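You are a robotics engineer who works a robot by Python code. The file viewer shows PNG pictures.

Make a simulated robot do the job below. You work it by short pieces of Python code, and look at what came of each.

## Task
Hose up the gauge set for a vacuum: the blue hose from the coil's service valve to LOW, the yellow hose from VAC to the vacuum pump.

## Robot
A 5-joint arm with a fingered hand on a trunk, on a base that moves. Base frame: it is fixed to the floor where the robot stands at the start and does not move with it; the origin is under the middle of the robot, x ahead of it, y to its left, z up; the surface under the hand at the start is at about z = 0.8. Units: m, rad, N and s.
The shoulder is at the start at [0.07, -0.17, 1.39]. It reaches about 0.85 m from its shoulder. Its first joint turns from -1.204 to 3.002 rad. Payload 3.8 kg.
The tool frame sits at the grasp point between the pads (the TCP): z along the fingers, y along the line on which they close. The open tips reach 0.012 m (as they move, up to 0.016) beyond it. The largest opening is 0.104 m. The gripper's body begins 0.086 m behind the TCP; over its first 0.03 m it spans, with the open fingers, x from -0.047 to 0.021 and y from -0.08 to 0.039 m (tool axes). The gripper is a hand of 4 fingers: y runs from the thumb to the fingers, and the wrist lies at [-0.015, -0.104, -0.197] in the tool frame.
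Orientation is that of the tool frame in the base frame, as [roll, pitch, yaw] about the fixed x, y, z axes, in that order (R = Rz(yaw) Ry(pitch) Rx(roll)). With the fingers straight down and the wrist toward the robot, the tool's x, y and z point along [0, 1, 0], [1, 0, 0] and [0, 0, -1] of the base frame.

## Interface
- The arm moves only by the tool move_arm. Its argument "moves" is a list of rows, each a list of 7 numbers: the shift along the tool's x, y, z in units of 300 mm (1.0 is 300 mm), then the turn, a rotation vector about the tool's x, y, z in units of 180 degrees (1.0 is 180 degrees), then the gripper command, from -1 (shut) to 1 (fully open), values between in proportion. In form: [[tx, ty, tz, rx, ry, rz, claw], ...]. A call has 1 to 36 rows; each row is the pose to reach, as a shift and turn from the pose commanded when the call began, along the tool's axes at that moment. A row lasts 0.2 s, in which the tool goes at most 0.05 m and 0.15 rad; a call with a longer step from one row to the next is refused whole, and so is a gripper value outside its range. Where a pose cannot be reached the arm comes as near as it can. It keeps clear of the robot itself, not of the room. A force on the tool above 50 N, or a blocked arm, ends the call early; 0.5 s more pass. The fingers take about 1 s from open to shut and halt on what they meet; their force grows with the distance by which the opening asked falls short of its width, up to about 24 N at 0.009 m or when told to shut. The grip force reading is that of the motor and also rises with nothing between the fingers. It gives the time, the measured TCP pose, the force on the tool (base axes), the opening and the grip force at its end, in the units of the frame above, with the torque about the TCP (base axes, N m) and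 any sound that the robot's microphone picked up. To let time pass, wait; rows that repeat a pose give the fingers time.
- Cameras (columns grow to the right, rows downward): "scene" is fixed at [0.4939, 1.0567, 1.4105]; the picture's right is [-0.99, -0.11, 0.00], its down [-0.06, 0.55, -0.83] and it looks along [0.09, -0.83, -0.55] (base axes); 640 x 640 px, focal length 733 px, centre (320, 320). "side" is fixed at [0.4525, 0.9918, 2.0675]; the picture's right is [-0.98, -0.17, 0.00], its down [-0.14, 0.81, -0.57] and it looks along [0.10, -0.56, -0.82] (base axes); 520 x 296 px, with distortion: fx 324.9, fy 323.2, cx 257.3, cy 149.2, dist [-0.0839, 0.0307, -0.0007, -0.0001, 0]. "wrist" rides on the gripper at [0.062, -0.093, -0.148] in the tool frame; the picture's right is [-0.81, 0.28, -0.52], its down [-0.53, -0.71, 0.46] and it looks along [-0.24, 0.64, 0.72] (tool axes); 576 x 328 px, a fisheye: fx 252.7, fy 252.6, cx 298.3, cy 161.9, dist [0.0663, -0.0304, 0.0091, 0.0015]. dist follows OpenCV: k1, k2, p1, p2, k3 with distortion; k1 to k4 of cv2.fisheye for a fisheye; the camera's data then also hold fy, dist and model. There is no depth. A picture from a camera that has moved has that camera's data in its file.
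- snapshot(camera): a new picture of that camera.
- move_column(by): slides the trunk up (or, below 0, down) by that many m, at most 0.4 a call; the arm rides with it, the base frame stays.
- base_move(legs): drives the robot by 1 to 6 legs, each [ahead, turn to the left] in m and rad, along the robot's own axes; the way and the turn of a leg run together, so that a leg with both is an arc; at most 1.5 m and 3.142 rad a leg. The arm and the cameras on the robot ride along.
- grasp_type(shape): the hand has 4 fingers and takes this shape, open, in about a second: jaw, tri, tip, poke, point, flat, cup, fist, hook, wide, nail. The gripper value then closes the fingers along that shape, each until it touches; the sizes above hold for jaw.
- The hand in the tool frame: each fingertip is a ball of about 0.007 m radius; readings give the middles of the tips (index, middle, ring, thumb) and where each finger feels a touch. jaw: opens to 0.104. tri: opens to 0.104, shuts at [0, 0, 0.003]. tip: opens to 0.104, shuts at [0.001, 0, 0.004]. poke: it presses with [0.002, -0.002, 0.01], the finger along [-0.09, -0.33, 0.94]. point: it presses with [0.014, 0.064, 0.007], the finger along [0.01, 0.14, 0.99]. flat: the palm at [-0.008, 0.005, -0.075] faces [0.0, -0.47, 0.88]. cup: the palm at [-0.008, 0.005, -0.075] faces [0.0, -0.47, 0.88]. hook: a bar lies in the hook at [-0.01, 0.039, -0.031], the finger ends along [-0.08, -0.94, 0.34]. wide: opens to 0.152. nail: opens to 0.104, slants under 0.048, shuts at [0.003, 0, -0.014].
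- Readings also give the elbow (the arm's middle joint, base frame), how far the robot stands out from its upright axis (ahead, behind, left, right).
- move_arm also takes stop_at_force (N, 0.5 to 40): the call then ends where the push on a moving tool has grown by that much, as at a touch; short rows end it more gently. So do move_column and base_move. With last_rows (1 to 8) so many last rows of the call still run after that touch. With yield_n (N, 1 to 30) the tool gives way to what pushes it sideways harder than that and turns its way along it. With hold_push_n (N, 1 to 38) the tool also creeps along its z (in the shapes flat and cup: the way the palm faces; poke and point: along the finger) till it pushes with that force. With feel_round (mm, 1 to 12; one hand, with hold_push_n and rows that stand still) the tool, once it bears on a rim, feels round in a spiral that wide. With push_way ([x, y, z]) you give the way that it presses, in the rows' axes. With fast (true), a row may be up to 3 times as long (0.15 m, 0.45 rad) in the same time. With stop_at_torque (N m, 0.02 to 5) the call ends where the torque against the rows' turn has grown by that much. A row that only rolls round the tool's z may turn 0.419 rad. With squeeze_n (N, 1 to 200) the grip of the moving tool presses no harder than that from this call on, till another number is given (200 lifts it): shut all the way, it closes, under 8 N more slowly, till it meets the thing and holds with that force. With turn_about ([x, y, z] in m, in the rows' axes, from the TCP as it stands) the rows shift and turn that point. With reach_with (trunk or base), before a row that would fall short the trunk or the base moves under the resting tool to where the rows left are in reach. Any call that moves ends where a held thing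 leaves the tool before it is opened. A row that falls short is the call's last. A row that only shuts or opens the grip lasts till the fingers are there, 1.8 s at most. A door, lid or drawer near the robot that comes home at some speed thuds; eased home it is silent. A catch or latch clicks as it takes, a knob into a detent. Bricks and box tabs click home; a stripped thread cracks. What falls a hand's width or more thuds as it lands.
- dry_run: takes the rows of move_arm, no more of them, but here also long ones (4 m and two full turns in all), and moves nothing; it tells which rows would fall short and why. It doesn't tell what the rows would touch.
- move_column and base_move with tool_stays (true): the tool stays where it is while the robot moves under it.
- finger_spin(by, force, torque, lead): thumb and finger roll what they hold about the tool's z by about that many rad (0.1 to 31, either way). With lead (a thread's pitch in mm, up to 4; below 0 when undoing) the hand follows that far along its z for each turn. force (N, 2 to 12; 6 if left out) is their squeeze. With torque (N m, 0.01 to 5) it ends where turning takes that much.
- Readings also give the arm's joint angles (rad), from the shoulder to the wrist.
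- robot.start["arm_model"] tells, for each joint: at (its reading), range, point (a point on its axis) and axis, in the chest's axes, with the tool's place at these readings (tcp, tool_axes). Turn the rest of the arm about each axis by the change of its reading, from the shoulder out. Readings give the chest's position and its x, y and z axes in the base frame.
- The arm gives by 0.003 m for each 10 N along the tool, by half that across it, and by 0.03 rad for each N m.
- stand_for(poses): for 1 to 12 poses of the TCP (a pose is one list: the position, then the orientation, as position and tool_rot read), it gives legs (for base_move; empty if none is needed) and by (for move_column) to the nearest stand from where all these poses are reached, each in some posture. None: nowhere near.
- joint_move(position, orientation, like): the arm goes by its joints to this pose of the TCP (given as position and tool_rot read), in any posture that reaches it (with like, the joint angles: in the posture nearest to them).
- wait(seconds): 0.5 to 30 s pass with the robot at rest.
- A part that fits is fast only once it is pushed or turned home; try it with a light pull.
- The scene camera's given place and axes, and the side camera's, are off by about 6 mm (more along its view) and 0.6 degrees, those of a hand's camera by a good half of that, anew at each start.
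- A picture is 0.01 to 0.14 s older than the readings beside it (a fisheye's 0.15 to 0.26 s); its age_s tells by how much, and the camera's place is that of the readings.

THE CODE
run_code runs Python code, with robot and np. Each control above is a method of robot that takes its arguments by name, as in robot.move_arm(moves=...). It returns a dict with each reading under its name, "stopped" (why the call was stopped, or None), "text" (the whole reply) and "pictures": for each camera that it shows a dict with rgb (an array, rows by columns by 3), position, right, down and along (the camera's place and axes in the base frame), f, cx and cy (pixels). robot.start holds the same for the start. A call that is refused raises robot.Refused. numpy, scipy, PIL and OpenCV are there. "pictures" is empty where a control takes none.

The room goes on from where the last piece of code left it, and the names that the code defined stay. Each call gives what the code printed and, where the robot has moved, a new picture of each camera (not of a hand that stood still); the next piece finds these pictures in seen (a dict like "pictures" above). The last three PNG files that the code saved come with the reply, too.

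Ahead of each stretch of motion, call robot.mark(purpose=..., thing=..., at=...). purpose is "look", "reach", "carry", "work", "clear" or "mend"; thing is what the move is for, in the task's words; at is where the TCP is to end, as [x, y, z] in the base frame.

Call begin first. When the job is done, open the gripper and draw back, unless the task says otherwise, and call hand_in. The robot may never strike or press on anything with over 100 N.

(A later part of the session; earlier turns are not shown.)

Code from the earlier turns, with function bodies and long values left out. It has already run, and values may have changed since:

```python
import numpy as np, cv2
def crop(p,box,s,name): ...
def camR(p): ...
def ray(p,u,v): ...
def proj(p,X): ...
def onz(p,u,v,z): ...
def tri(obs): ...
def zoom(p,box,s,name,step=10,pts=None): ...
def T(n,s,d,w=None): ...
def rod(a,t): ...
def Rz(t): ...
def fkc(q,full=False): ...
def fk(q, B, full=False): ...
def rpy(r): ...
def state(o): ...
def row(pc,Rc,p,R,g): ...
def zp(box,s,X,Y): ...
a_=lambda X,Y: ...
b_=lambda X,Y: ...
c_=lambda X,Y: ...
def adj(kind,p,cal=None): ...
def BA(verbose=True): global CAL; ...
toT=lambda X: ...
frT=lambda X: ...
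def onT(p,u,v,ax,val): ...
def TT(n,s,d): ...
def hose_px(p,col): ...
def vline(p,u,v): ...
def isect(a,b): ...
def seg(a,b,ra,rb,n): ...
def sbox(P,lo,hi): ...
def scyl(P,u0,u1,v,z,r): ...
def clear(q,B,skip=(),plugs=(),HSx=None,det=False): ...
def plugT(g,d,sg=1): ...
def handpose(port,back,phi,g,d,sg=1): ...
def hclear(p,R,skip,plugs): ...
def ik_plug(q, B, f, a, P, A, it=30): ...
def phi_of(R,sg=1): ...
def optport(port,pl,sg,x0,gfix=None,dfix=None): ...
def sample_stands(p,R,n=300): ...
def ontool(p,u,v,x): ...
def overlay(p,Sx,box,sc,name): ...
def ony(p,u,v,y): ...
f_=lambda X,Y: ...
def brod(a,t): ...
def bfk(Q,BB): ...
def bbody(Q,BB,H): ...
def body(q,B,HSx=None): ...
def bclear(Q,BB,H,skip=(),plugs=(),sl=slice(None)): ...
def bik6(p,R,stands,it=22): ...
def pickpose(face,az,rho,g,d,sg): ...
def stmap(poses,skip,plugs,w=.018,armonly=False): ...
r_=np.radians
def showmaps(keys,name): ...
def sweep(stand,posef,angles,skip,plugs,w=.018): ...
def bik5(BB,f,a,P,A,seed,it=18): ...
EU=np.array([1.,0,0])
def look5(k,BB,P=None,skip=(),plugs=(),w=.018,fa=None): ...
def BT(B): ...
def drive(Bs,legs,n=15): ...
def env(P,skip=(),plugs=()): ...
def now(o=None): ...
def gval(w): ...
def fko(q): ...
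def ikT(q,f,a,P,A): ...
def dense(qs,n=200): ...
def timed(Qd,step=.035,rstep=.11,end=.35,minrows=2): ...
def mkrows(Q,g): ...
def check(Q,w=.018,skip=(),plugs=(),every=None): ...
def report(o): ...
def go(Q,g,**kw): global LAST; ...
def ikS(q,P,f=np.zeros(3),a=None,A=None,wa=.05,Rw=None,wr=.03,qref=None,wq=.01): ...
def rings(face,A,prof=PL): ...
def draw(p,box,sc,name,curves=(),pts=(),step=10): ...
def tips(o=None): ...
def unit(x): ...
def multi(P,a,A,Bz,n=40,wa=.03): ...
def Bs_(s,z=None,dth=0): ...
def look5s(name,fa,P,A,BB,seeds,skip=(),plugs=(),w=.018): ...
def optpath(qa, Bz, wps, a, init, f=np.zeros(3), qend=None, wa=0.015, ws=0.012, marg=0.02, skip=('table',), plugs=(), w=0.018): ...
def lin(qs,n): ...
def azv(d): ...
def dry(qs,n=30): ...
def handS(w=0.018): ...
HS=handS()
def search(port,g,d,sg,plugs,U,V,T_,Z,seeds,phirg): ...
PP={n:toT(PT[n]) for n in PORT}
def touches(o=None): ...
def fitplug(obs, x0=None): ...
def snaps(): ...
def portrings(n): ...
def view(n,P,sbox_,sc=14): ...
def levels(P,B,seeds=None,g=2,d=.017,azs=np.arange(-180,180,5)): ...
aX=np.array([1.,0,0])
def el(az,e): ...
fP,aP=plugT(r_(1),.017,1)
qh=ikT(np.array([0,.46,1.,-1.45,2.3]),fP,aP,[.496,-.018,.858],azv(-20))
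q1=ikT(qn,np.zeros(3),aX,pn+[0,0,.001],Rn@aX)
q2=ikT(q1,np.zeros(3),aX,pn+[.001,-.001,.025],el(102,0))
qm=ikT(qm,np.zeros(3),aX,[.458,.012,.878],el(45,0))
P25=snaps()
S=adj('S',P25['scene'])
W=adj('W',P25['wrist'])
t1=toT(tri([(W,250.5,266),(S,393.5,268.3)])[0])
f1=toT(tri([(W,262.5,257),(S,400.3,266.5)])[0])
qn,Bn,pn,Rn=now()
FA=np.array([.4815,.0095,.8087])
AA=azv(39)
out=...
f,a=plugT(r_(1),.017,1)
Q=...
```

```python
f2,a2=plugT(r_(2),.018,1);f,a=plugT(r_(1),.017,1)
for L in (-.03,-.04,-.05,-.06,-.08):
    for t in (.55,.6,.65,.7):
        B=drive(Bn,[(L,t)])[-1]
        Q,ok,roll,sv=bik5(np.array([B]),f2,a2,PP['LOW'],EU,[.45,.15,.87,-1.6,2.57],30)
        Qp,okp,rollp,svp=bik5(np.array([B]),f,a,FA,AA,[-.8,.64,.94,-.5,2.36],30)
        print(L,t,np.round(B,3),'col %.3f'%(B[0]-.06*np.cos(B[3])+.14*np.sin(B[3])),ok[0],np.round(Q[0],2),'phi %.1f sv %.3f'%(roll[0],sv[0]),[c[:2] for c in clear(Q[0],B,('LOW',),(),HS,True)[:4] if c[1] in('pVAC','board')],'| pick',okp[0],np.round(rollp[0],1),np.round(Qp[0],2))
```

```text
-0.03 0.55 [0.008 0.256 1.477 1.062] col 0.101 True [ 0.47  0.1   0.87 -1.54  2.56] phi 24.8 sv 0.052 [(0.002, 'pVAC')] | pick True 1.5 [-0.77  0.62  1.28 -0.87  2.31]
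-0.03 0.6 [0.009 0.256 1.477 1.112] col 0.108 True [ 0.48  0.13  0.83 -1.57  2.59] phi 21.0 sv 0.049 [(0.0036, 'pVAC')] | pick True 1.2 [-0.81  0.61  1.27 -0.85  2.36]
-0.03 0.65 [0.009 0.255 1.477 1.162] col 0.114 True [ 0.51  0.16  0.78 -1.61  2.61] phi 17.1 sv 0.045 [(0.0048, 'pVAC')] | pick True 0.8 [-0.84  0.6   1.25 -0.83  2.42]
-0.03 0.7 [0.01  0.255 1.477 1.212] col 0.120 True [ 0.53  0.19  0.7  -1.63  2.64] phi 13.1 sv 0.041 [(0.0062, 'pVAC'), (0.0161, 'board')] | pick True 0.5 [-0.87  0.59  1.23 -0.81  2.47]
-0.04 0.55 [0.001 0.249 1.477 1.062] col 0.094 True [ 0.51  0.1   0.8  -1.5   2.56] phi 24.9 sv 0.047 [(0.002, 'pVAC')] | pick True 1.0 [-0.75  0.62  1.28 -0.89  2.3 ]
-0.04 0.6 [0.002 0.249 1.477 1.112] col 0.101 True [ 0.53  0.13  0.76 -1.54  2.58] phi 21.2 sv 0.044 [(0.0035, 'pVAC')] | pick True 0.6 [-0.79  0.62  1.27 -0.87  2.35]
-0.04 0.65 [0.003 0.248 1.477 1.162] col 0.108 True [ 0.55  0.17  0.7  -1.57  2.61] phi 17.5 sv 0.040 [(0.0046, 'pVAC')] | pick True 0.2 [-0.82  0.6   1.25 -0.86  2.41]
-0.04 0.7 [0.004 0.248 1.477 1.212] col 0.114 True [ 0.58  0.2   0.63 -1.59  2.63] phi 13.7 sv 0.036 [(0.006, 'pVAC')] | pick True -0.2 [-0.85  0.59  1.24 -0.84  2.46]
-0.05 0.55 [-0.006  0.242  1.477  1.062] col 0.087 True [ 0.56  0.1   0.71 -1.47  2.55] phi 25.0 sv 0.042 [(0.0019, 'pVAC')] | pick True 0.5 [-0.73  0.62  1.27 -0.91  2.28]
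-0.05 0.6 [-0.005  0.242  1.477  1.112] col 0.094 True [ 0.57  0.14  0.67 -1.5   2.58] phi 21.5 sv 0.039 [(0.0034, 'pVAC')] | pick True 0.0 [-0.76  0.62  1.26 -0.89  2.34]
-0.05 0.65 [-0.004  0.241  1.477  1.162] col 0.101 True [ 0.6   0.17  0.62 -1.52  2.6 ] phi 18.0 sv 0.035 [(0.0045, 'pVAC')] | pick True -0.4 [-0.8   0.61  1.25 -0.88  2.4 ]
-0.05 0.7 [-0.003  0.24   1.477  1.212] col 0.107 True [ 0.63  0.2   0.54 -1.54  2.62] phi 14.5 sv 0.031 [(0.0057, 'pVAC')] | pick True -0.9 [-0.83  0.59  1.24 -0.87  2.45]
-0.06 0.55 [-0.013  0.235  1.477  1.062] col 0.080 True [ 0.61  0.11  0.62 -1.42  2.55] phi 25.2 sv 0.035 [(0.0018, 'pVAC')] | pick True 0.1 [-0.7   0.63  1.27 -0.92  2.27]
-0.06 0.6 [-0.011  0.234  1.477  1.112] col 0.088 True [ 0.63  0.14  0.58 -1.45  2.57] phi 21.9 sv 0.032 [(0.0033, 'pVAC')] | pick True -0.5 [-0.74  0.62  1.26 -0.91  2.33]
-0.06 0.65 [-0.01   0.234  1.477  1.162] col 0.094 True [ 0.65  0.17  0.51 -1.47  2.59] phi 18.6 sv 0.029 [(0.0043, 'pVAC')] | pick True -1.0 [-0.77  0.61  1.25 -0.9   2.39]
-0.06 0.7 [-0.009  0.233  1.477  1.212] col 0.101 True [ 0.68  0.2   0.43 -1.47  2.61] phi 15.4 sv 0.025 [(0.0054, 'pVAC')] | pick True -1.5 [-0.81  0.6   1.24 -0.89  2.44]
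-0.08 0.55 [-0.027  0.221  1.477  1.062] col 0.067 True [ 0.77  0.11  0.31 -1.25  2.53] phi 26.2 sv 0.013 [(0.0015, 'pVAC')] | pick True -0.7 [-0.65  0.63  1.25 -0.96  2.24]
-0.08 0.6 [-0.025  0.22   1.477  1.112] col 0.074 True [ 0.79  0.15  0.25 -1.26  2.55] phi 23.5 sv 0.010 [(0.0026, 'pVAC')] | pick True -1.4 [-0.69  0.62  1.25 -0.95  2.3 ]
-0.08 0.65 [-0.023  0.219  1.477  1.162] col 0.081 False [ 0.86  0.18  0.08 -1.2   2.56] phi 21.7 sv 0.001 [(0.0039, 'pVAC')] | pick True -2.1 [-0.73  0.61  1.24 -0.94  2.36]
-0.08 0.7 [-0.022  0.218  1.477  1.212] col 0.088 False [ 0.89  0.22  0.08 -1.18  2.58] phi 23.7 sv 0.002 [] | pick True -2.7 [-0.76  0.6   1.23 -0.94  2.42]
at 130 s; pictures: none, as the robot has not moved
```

```python
BL=drive(Bn,[(-.04,.65)],8);BB=np.vstack([Bn,BL])
for az in (39,45,50,55,60,65):
    Q,ok,roll,sv=bik5(BB,fP,aP,FA+[0,0,.06],azv(az),[-.6,.6,1.3,-.9,2.],30);print(az,ok.all(),np.round(roll,1),np.round(Q[0],2),np.round(Q[-1],2))
B1=BL[-1]
q=np.array([-.82,.6,1.25,-.86,2.41])
for P,az,e in (([.4815,.0095,.809],39,0),([.4815,.02,.87],36,0),([.475,.10,.93],25,4),([.468,.2,.975],12,8),([.465,.32,.985],3,8),([.465,.42,.96],0,5),([.465,.5,.925],0,2),([.465,.57,.912],0,0),([.463,.5885,.89],0,0),([.461,.5885,.87],0,0)):
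    Q,ok,roll,sv=bik5(np.array([B1]),f2,a2,np.array(P),el(az,e),q,30);q=Q[0]
    print(P,az,e,ok[0],np.round(q,2),'phi %.1f sv %.3f'%(roll[0],sv[0]),clear(q,B1,('table',),('valve',),HS,True)[:3])
```

```text
39 True [ 5.3  3.9  2.5  1.2 -0.  -1.2 -2.3 -3.5 -4.6] [-0.47  0.62  1.62 -1.15  1.68] [-0.99  0.71  1.55 -1.08  2.55]
45 True [ 5.3  4.2  3.2  2.4  1.7  1.1  0.7  0.3 -0. ] [-0.49  0.64  1.62 -1.08  1.61] [-1.05  0.75  1.54 -0.92  2.52]
50 True [5.1 4.3 3.8 3.4 3.1 3.  3.  3.2 3.5] [-0.51  0.65  1.62 -1.02  1.56] [-1.09  0.78  1.52 -0.8   2.49]
55 False [4.8 4.4 4.2 4.2 4.3 4.6 5.1 5.8 6.8] [-0.53  0.67  1.62 -0.95  1.5 ] [-1.1   0.8   1.5  -0.68  2.44]
60 False [4.4 4.4 4.6 4.9 5.5 6.2 7.1 8.1 9.6] [-0.55  0.68  1.61 -0.89  1.44] [-1.1   0.82  1.47 -0.58  2.39]
65 False [ 4.   4.3  4.9  5.6  6.4  7.5  8.7 10.1 11.6] [-0.57  0.69  1.61 -0.82  1.39] [-1.1   0.84  1.44 -0.48  2.33]
[0.4815, 0.0095, 0.809] 39 0 True [-0.81  0.6   1.25 -0.88  2.39] phi -0.6 sv 0.083 [(0.0339, 'tray', 29), (0.0471, 'studs', 31), (0.1492, 'coil', 45)]
[0.4815, 0.02, 0.87] 36 0 True [-0.93  0.68  1.56 -1.22  2.53] phi -7.9 sv 0.075 [(0.0607, 'studs', 18), (0.0765, 'tray', 10), (0.1351, 'coil', 45)]
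[0.475, 0.1, 0.93] 25 4 True [-0.77  0.65  1.82 -1.78  2.61] phi -16.2 sv 0.084 [(0.0827, 'studs', 18), (0.1089, 'coil', 45), (0.1487, 'vbody', 45)]
[0.468, 0.2, 0.975] 12 8 False [-0.46  0.56  1.93 -1.96  2.65] phi -2.4 sv 0.082 [(0.0645, 'vbody', 18), (0.0756, 'coil', 0), (0.0801, 'pvalve', 18)]
[0.465, 0.32, 0.985] 3 8 False [-0.13  0.43  1.89 -1.96  2.68] phi 17.2 sv 0.077 [(0.0418, 'board', 42), (0.045, 'g1', 18), (0.0614, 'coil', 0)]
[0.465, 0.42, 0.96] 0 5 False [ 0.08  0.31  1.64 -1.96  2.66] phi 17.6 sv 0.080 [(0.0113, 'board', 40), (0.014, 'g1', 0), (0.0424, 'mani', 0)]
[0.465, 0.5, 0.925] 0 2 False [ 0.24  0.23  1.34 -1.96  2.63] phi 12.7 sv 0.074 [(0.0064, 'board', 41), (0.0311, 'g1', 6), (0.0348, 'mani', 0)]
[0.465, 0.57, 0.912] 0 0 True [ 0.42  0.17  1.07 -1.84  2.62] phi 15.4 sv 0.060 [(0.0108, 'board', 42), (0.0292, 'gus', 29), (0.03, 'g1', 8)]
[0.463, 0.5885, 0.89] 0 0 True [ 0.47  0.15  0.93 -1.71  2.63] phi 17.8 sv 0.052 [(0.0096, 'board', 43), (0.0164, 'gus', 29), (0.0227, 'pLOW', 0)]
[0.461, 0.5885, 0.87] 0 0 True [ 0.48  0.14  0.83 -1.62  2.63] phi 18.5 sv 0.047 [(0.0014, 'board', 49), (0.0085, 'gus', 29), (0.022, 'pVAC', 3)]
at 130 s; pictures: none, as the robot has not moved
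```

```python
qn,Bn,pn,Rn=now();fP,aP=plugT(r_(3),.0175,1)
qh=ikT(np.array([-.45,.62,1.5,-1.,1.55]),fP,aP,FA+[0,0,.042],azv(48))
Q=timed(dense([qn,qh]),step=.03,rstep=.14,end=.5);check(Q,.032,skip=('table',),plugs=('valve',))
Qb,ok,roll,sv=bik5(BB,fP,aP,FA+[0,0,.042],azv(48),[-.6,.6,1.3,-.9,2.],30);print(ok.all(),np.round(roll,1),np.round(Qb[-1],2),[clear(q,b,('table',),('valve',),HS,True)[0] for q,b in zip(Qb,BB)][-1])
robot.mark(purpose='reach',thing='free plug of the blue hose',at=[float(x) for x in frT(FA-AA*.0175+[0,0,.003])])
go(Q,gval(.030))
LAST=robot.base_move(legs=[[-.04,.65]],tool_stays=True);report(LAST);print(now()[1])
P26=snaps();zoom(P26['wrist'],(200,140,380,300),6,'a.png');zoom(P26['scene'],(370,225,450,295),12,'b.png',5)
```

```text
rows 10 min clear (0.029, 'tray', 10) at 2 end (0.0533, 'tray', 29)
True [6.3 5.2 4.3 3.5 2.8 2.2 1.7 1.3 1. ] [-0.99  0.71  1.45 -0.87  2.4 ] (0.0567, 'tray', 29)
stopped: None | TCP_T [ 0.4715 -0.005   0.8557] F_T [ 0.8971  0.0722 -0.3   ] M_T [-0.0191 -0.0116 -0.01  ] w 0.0316 gf 0.0
fingertips: [[0.0097, 0.023, 0.004], [-0.0077, 0.0226, 0.0033], [-0.0256, -0.0074, -0.0564], [-0.0001, -0.0228, 0.0032]]
joint angles: [-0.45, 0.611, 0.0, 1.539, 0.0, -1.037, 1.511]
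joints allow a turn about the tool's z of: [0.0, 0.0]
err mm [ 1.3887 -1.4003  2.021 ] rot deg [-0.1108  0.0423  0.0579]
stopped: None | TCP_T [ 0.471  -0.0042  0.8542] F_T [-1.3955 -0.1123 -0.6   ] M_T [0.0092 0.0108 0.    ] w 0.0316 gf 0.0
fingertips: [[0.0097, 0.023, 0.004], [-0.0077, 0.0226, 0.0033], [-0.0256, -0.0074, -0.0564], [-0.0001, -0.0228, 0.0032]]
joint angles: [-0.487, 0.628, 0.0, 1.538, 0.0, -1.025, 1.574]
cut short: leg 1
[0.027  0.2778 1.478  0.5524]
at 133 s; pictures: scene, wrist, side, a.png, b.png
```

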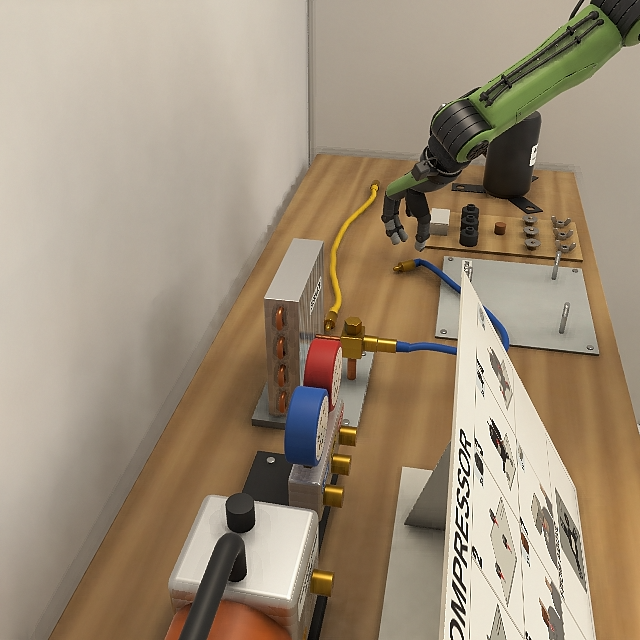

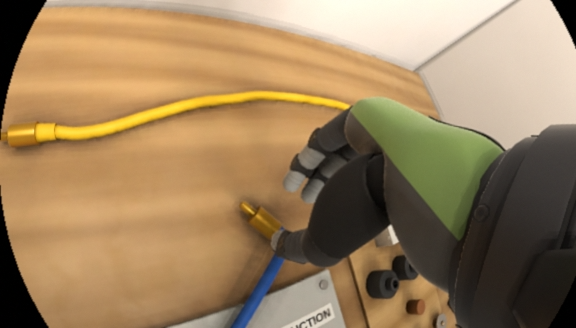

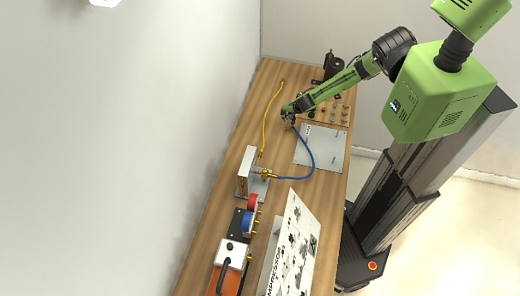

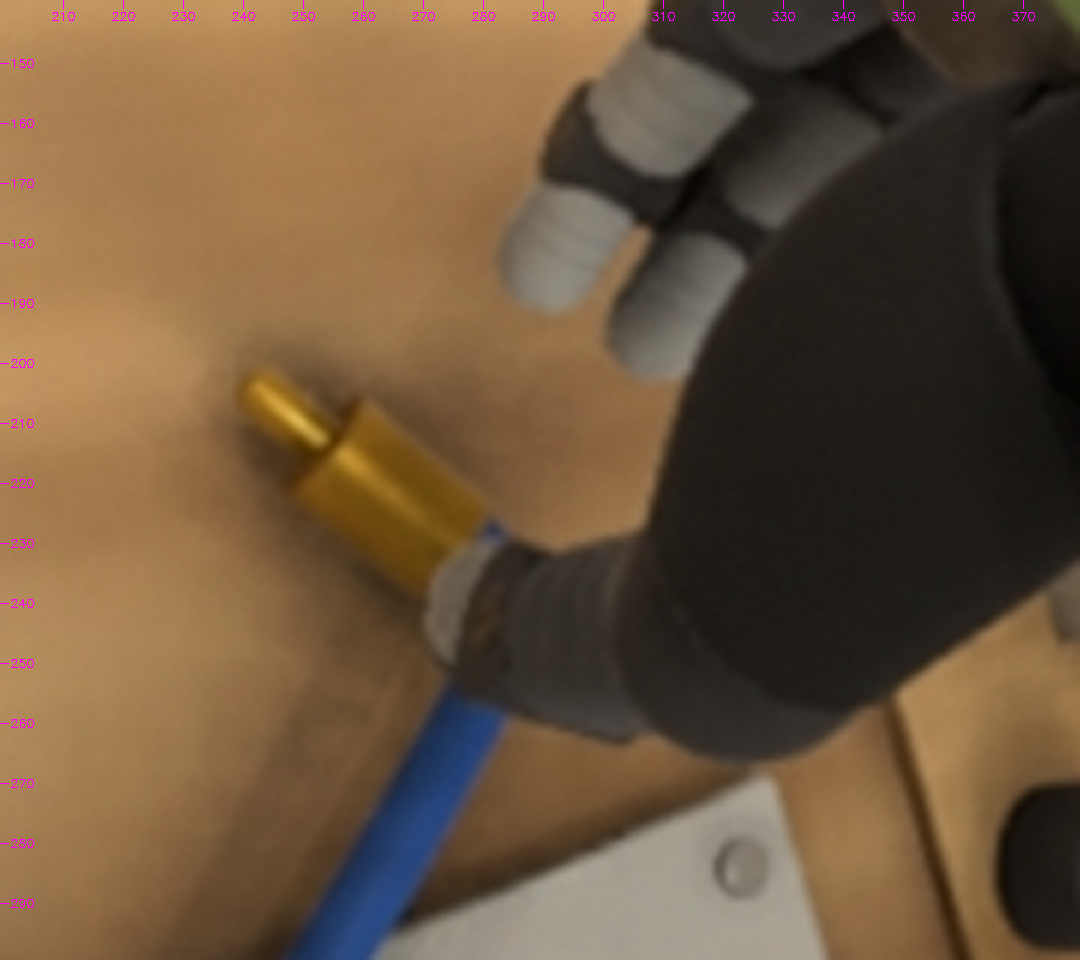

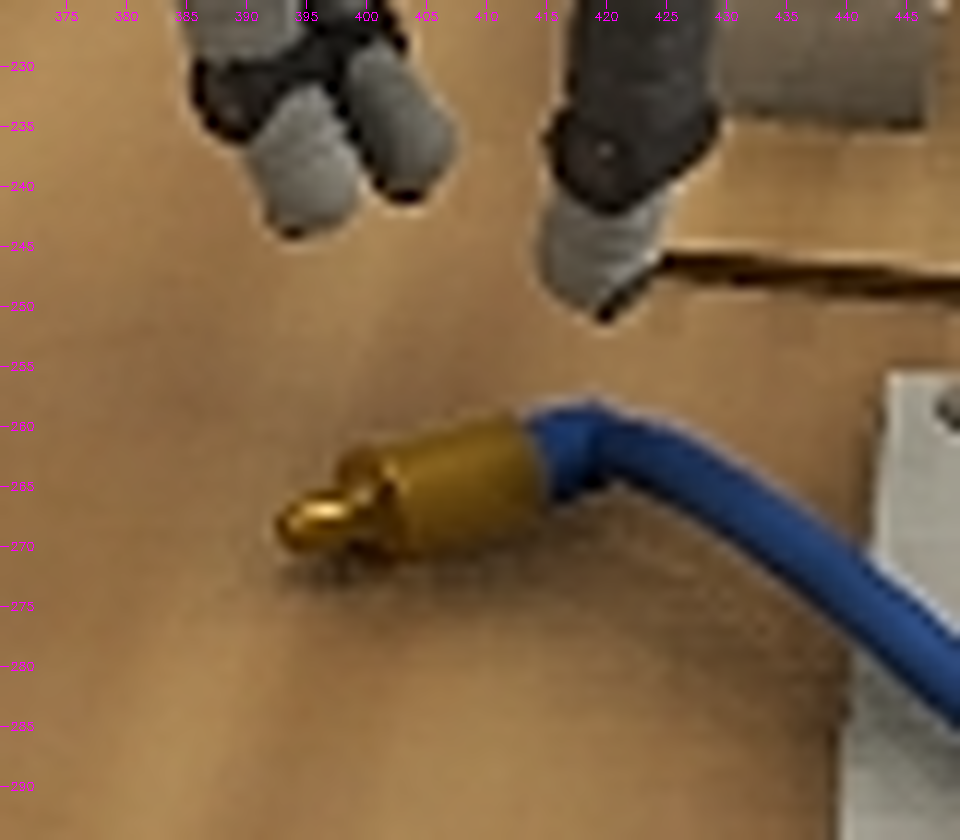

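```python
print(LAST['text'])
qn,Bn,pn,Rn=now()
W=adj('W',P26['wrist']);S=adj('S',P26['scene'])
t1=toT(tri([(W,241.5,203.5),(S,393.5,268.3)])[0]);f1=toT(tri([(W,254.3,213.5),(S,400.3,266.5)])[0]);print(t1,f1,unit(t1-f1))
print([np.round(onT(W,*uv,2,.809),4) for uv in [(241.5,203.5),(254.3,213.5),(276,231.5)]])
for g in (-4,0,4,8):
    f,a=plugT(r_(g),.0175,1)
    for az in (39,50,60):
        Q,ok,roll,sv=bik5(np.array([Bn]),f,a,FA,azv(az),[-.3,.5,1.2,-1.,2.],30);print(g,az,np.round(roll,1),end=' | ')
    print()
```

```text
t: 133.3
position: [0.4691, -0.042, 0.8542]
tool_rot: [-3.044, 0.055, 0.762]
force: [-1.4, 0.0, -0.6]
moment: [0.01, 0.01, 0.0]
gripper_width: 0.0316
gripper_force: 0.0
shape: tri
fingertips: [[0.0097, 0.023, 0.004], [-0.0077, 0.0226, 0.0033], [-0.0256, -0.0074, -0.0564], [-0.0001, -0.0228, 0.0032]]
joint angles: [-0.487, 0.628, 0.0, 1.538, 0.0, -1.025, 1.574]
elbow: [0.1884, -0.0681, 1.2219]
trunk travel left (down, up): [-0.93, 0.01]
robot x, y, heading: [0.0477, 0.278, 0.472]
stands out: [0.291, 0.272, 0.309, 0.537]
chest position: [0.0492, 0.2747, 1.478]
chest axes: [[0.8906, 0.4548, 0.0], [-0.4548, 0.8906, 0.0003], [0.0001, -0.0003, 1.0]]
cut short: leg 1
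[0.4898 0.0143 0.8072] [0.4793 0.0048 0.8066] [0.7403 0.6709 0.0424]
[array([0.4887, 0.0151, 0.809 ]), array([0.4783, 0.006 , 0.809 ]), array([ 0.4588, -0.0097,  0.809 ])]
-4 39 [8.3] | -4 50 [7.5] | -4 60 [6.2] | 
0 39 [8.] | 0 50 [7.6] | 0 60 [6.6] | 
4 39 [8.] | 4 50 [7.9] | 4 60 [7.3] | 
8 39 [8.3] | 8 50 [8.5] | 8 60 [8.3] |
at 133 s; pictures: none, as the robot has not moved
```

```python
FA=np.array([.4795,.0062,.809]);AA=azv(40)
for az in (-20,-15,-10,-5):
    J=FA-AA*.04;Q,ok,roll,sv=bik5(np.array([Bn]),fP,aP,J+azv(az)*.04,azv(az),[0,.45,1.,-1.4,2.3],30);print(az,np.round(roll,1),np.round(Q,2))
qa=ikT(qn,fP,aP,FA+[0,0,.018],azv(41));qb=ikT(qa,fP,aP,FA+[0,0,-.003],azv(40))
p,R=fko(qb);print(np.round([p+R@np.array(t) for t in LAST['fingertips']],4))
Q=timed(dense([qn,qa,qb]),step=.01,end=.5);print(len(Q))
go(Q,gval(.030),stop_at_force=3);print(tips())
P27=snaps();zoom(P27['wrist'],(200,140,380,300),6,'a.png');zoom(P27['scene'],(370,225,450,295),12,'b.png',5)
```

```text
-20 [-4.5] [[ 0.01  0.47  0.9  -1.49  2.31]]
-15 [-2.8] [[-0.04  0.48  0.98 -1.46  2.26]]
-10 [-1.1] [[-0.09  0.48  1.05 -1.42  2.21]]
-5 [0.4] [[-0.13  0.49  1.1  -1.38  2.15]]
[[ 0.488  -0.0161  0.8013]
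 [ 0.4746 -0.0272  0.8029]
 [ 0.4496 -0.0204  0.8671]
 [ 0.4515  0.0122  0.809 ]]
6
stopped: stopped in row 6: the force on the tool changed by as much as was asked; the commanded pose now lies on the row's line, as far along as the tool got | TCP_T [ 0.465  -0.0062  0.8161] F_T [0.0435 0.7058 1.6   ] M_T [0.   0.   0.03] w 0.031 gf 0.0
fingertips: [[0.0095, 0.0211, 0.0034], [-0.0077, 0.0226, 0.0033], [-0.0256, -0.0074, -0.0564], [-0.0001, -0.0228, 0.0032]]
touch: [[0.0128, 0.0227, 0.0125], -, -, -]
joint angles: [-0.387, 0.553, 0.0, 1.354, 0.0, -0.988, 1.609]
joints allow a turn about the tool's z of: [0.349, -0.175]
stopped in row 6: the force on the tool changed by as much as was asked; the commanded pose now lies on the row's line, as far along as the tool got
err mm [-1.4867 -0.9588  7.1336] rot deg [-0.334  -0.0476  0.2341]
[[ 0.4853 -0.0158  0.8094]
 [ 0.4732 -0.0281  0.8102]
 [ 0.4482 -0.0211  0.8743]
 [ 0.4499  0.0112  0.816 ]]
at 136 s; pictures: scene, wrist, side, a.png, b.png
```

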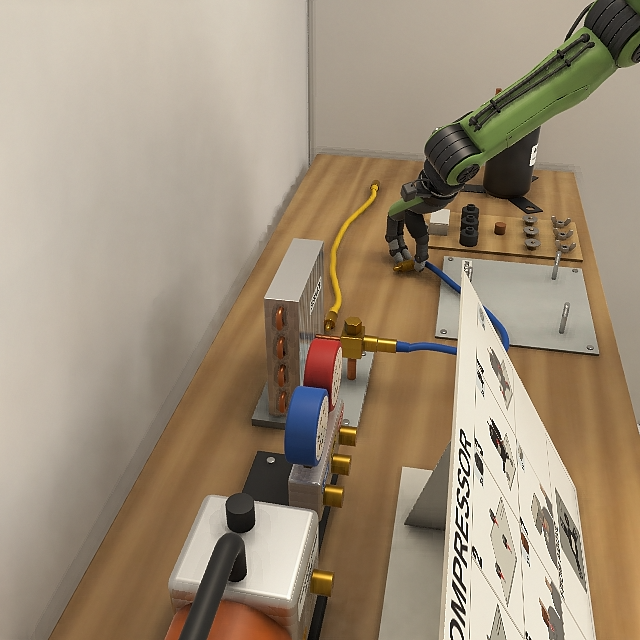

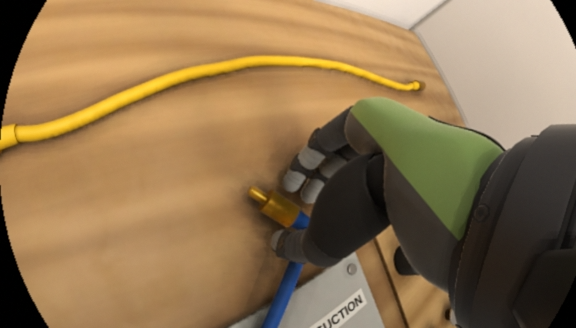

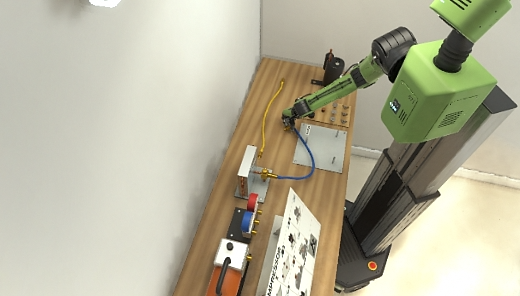

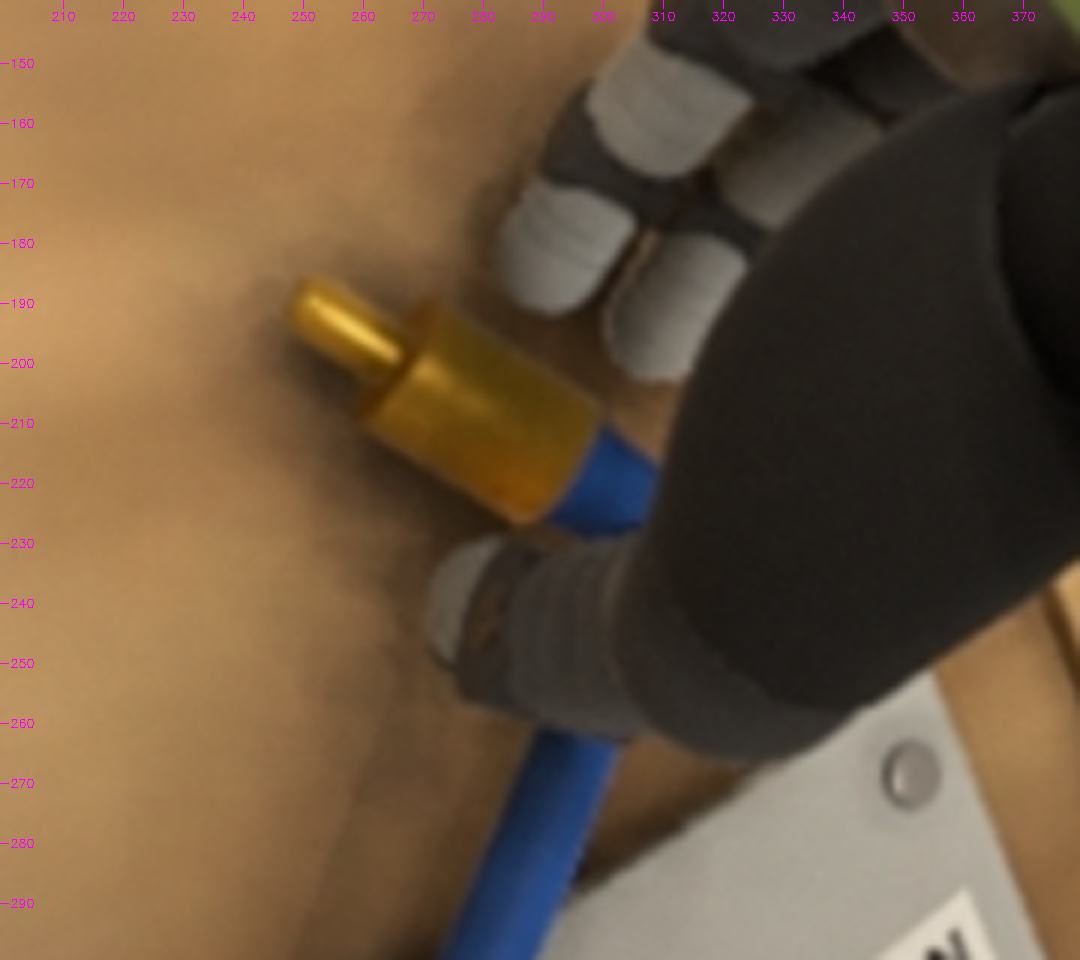

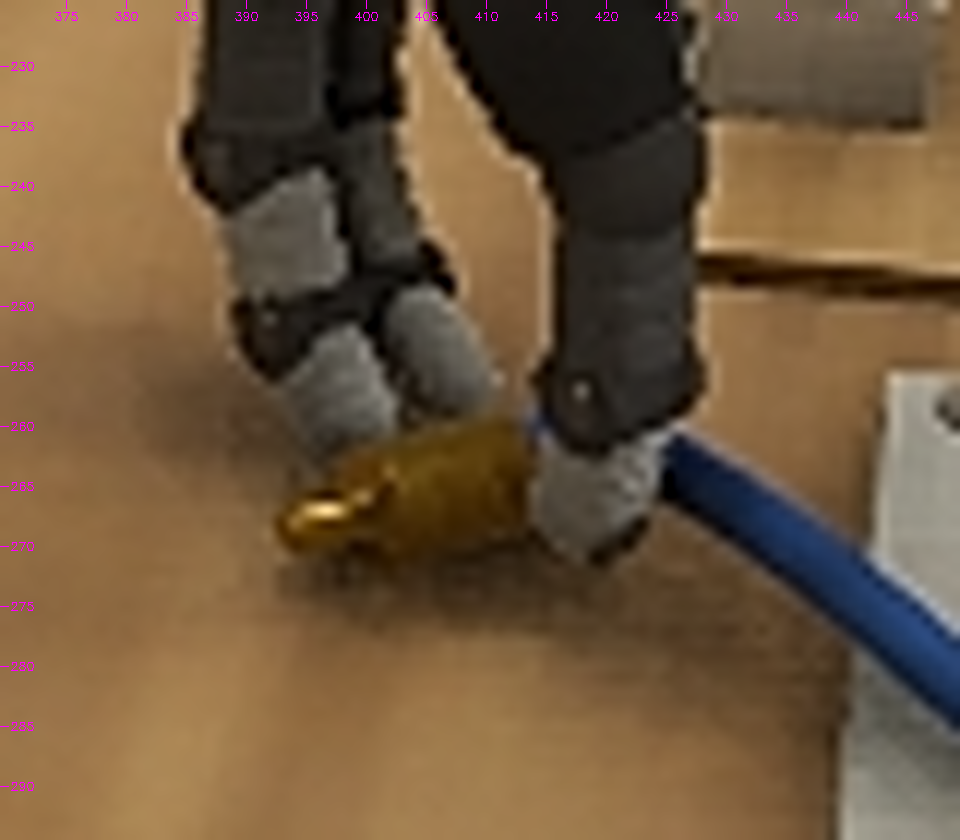

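```python
W=adj('W',P27['wrist']);S=adj('S',P27['scene'])
f_,a_=fitplug([(W,.014,(249.3,189.3)),(W,0,(264.8,199.3)),(W,-.024,(293,218)),(S,.014,(393.5,268.3)),(S,0,(400.3,266.5))])
qn,Bn,pn,Rn=now();print(pn+Rn@f_,Rn@a_)
print([np.round(Rn.T@(onT(W,*uv,2,.809)-pn),4) for uv in [(249.3,189.3),(264.8,199.3),(293,218)]])
```

```text
f [ 0.0228 -0.0001  0.0049] a [0.9971 0.0682 0.034 ] res [-0.1  0.2  0.8  1.  -0.3 -0.2 -1.4  0.1 -1.  -0.6]
[0.4816 0.009  0.81  ] [ 0.7947  0.5991 -0.0977]
[array([0.0369, 0.0008, 0.005 ]), array([0.0234, 0.0008, 0.0058]), array([-0.0027,  0.    ,  0.0073])]
at 136 s; pictures: none, as the robot has not moved
```

```python
A0=Rn@aP;Ah=unit([A0[0],A0[1],0])
q1=ikT(qn,np.zeros(3),aP,pn+Ah*.004+[0,0,.0005],A0);q2=ikT(q1,np.zeros(3),aP,pn+Ah*.006+[0,0,-.0005],A0);q3=ikT(q1,np.zeros(3),aP,pn+Ah*.006+[0,0,-.002],A0)
go(np.array([q1,q2,q3,q3]),[gval(.027),gval(.023),gval(.02),-1],squeeze_n=6);print(tips())
P28=snaps();zoom(P28['wrist'],(220,150,340,260),9,'a.png',5);zoom(P28['scene'],(380,235,440,285),16,'b.png',5)
```

```text
stopped: None | TCP_T [ 0.4702 -0.0014  0.8137] F_T [0.2589 0.5224 2.3   ] M_T [-0.0183 -0.0215  0.01  ] w 0.0204 gf 6.0
fingertips: [[0.0092, 0.0158, 0.0027], [-0.0076, 0.0144, 0.0022], [-0.0247, -0.0057, -0.0641], [-0.0006, -0.0138, 0.002]]
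touch: [[0.0091, 0.0104, 0.006], [-0.0078, 0.0095, 0.0026], -, [0.0, -0.0085, 0.0036]]
joint angles: [-0.365, 0.546, 0.0, 1.335, 0.0, -0.99, 1.595]
joints allow a turn about the tool's z of: [0.349, -0.175]
err mm [ 0.6486  0.9595 -0.4   ] rot deg [-0.0504 -0.0415 -0.0057]
[[ 0.4869 -0.0072  0.8084]
 [ 0.4734 -0.0171  0.81  ]
 [ 0.4562 -0.0175  0.8792]
 [ 0.4607  0.0088  0.8136]]
at 137 s; pictures: scene, wrist, side, a.png, b.png
```

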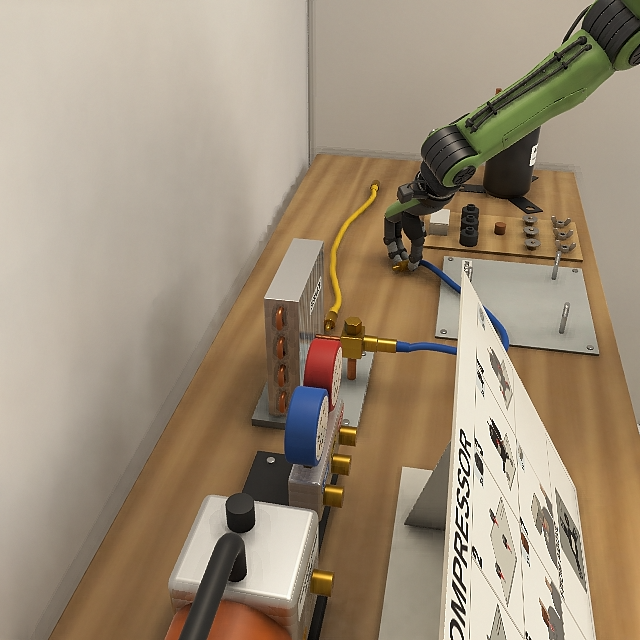

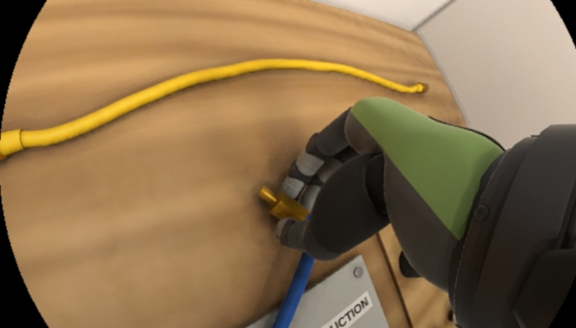

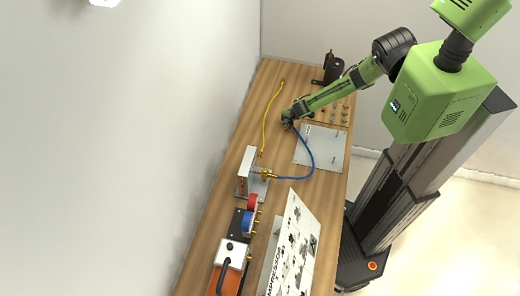

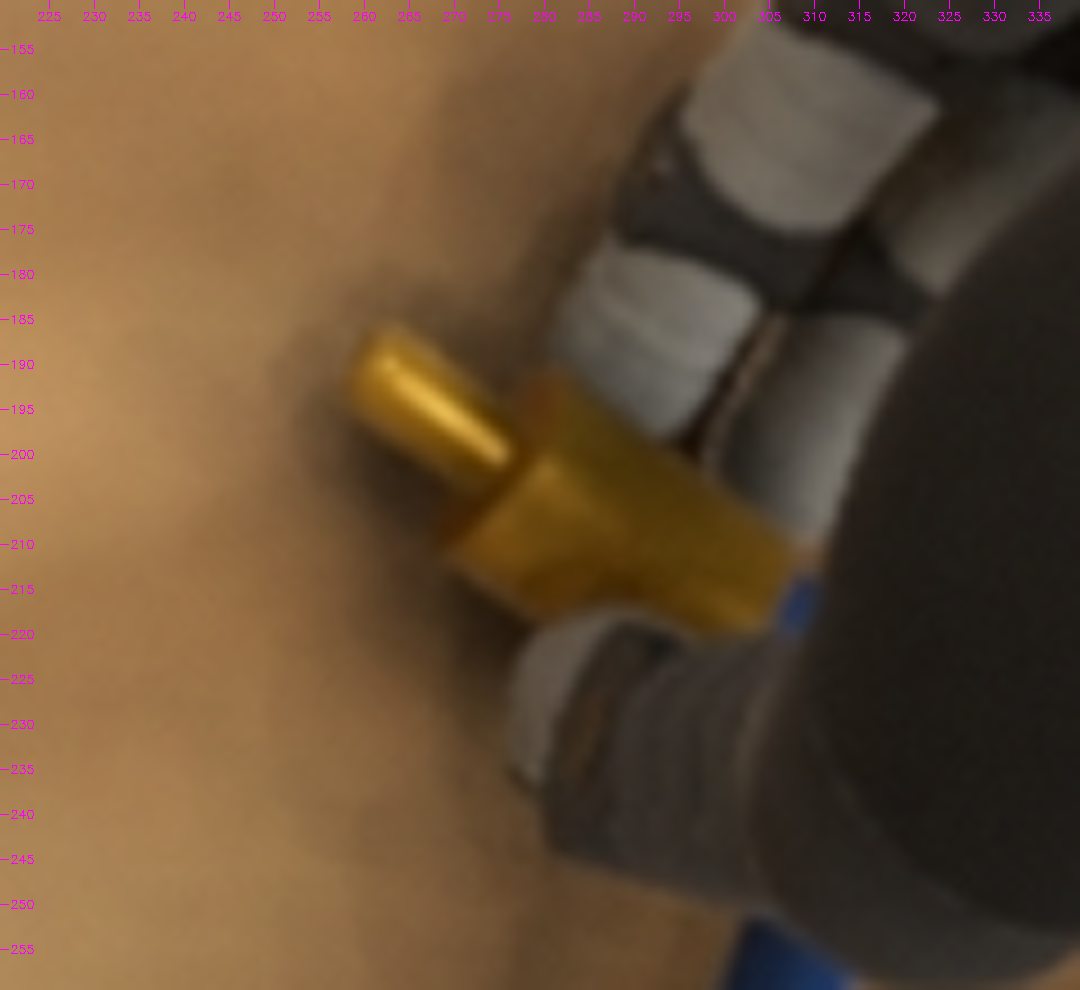

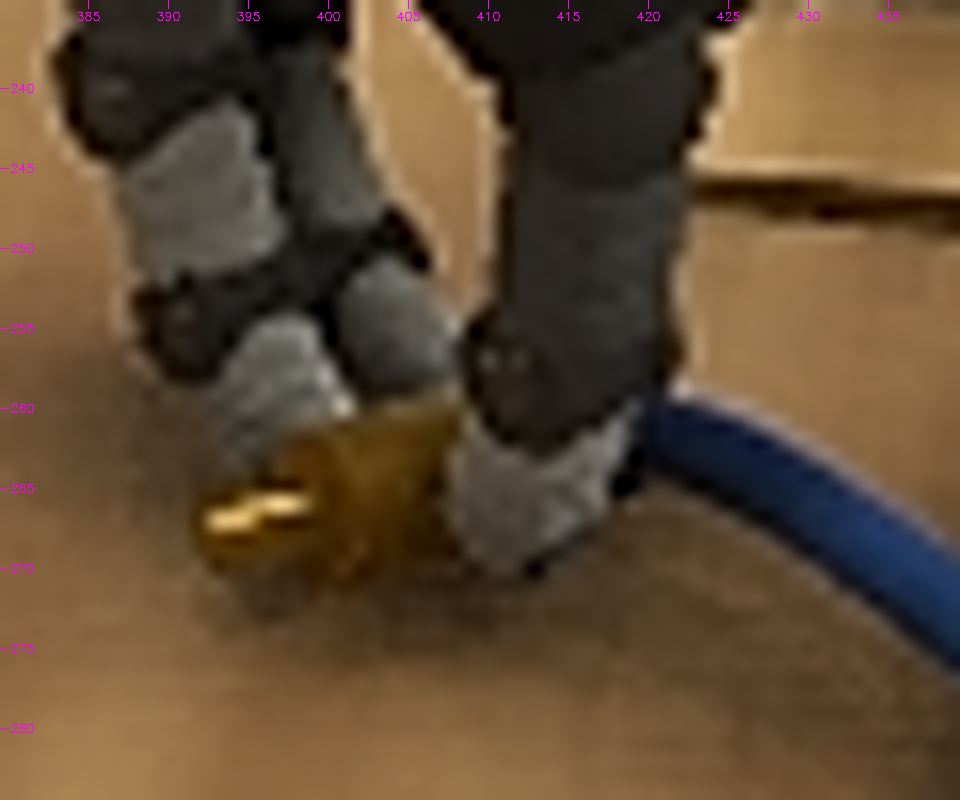

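```python
qn,Bn,pn,Rn=now();fJ=fP-aP*.04;J=pn+Rn@fJ;print(J,Rn@aP)
qs=[qn]
for az,dz in ((34,.0025),(20,.003),(5,.0025),(-7,.0015)):
    qs.append(ikT(qs[-1],fJ,aP,J+[0,0,dz],azv(az)))
Q=timed(dense(qs),step=.02,rstep=.11,end=.4);go(Q,-1)
qn,Bn,pn,Rn=now();print(np.round(Rn,3))
q1=ikT(qn,np.zeros(3),aP,pn+[0,0,-.010],azv(-7));go(lin([qn,q1],6)[1:],-1,stop_at_force=9);print(tips())
P29=snaps();zoom(P29['wrist'],(220,150,340,260),9,'a.png',5);zoom(P29['scene'],(380,235,440,285),16,'b.png',5)
```

```text
[ 0.4527 -0.0157  0.8108] [ 0.7635  0.6458 -0.0031]
stopped: None | TCP_T [ 0.4757 -0.0173  0.8146] F_T [0.7172 1.0609 1.1   ] M_T [-0.0008  0.01   -0.02  ] w 0.0174 gf 6.2
fingertips: [[0.0092, 0.0137, 0.0046], [-0.0089, 0.0137, 0.003], [-0.0249, -0.004, -0.0659], [-0.0006, -0.0138, 0.002]]
touch: [[0.0098, 0.0083, 0.0051], [-0.0087, 0.0094, 0.0043], -, [0.0004, -0.0078, 0.0036]]
joint angles: [-0.108, 0.489, 0.0, 1.093, 0.0, -1.421, 2.171]
joints allow a turn about the tool's z of: [0.0, 0.0]
err mm [ 0.5751  1.1699 -0.6992] rot deg [0.0954 0.1407 0.0279]
[[ 0.991 -0.121 -0.055]
 [-0.121 -0.993  0.006]
 [-0.055  0.001 -0.998]]
stopped: stopped in row 4: the force on the tool changed by as much as was asked; the commanded pose now lies on the row's line, as far along as the tool got | TCP_T [ 0.475  -0.0176  0.8139] F_T [ 0.1398 -0.4904 -0.2   ] M_T [-0.0024  0.0299 -0.01  ] w 0.0176 gf 6.1
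fingertips: [[0.0092, 0.0137, 0.0046], [-0.0096, 0.0149, 0.0032], [-0.0249, -0.004, -0.0659], [-0.0006, -0.0138, 0.002]]
touch: [[0.0089, 0.0089, 0.0042], [-0.009, 0.0091, 0.0035], -, [0.0005, -0.0079, 0.0024]]
joint angles: [-0.105, 0.487, 0.0, 1.082, 0.0, -1.408, 2.175]
joints allow a turn about the tool's z of: [0.0, 0.0]
stopped in row 4: the force on the tool changed by as much as was asked; the commanded pose now lies on the row's line, as far along as the tool got
err mm [-0.6815 -0.2555  9.2998] rot deg [-0.6742 -0.1683 -0.0975]
[[ 0.4822 -0.0322  0.8088]
 [ 0.4635 -0.0311  0.8111]
 [ 0.454  -0.0111  0.8809]
 [ 0.4761 -0.0038  0.812 ]]
at 141 s; pictures: scene, wrist, side, a.png, b.png
```

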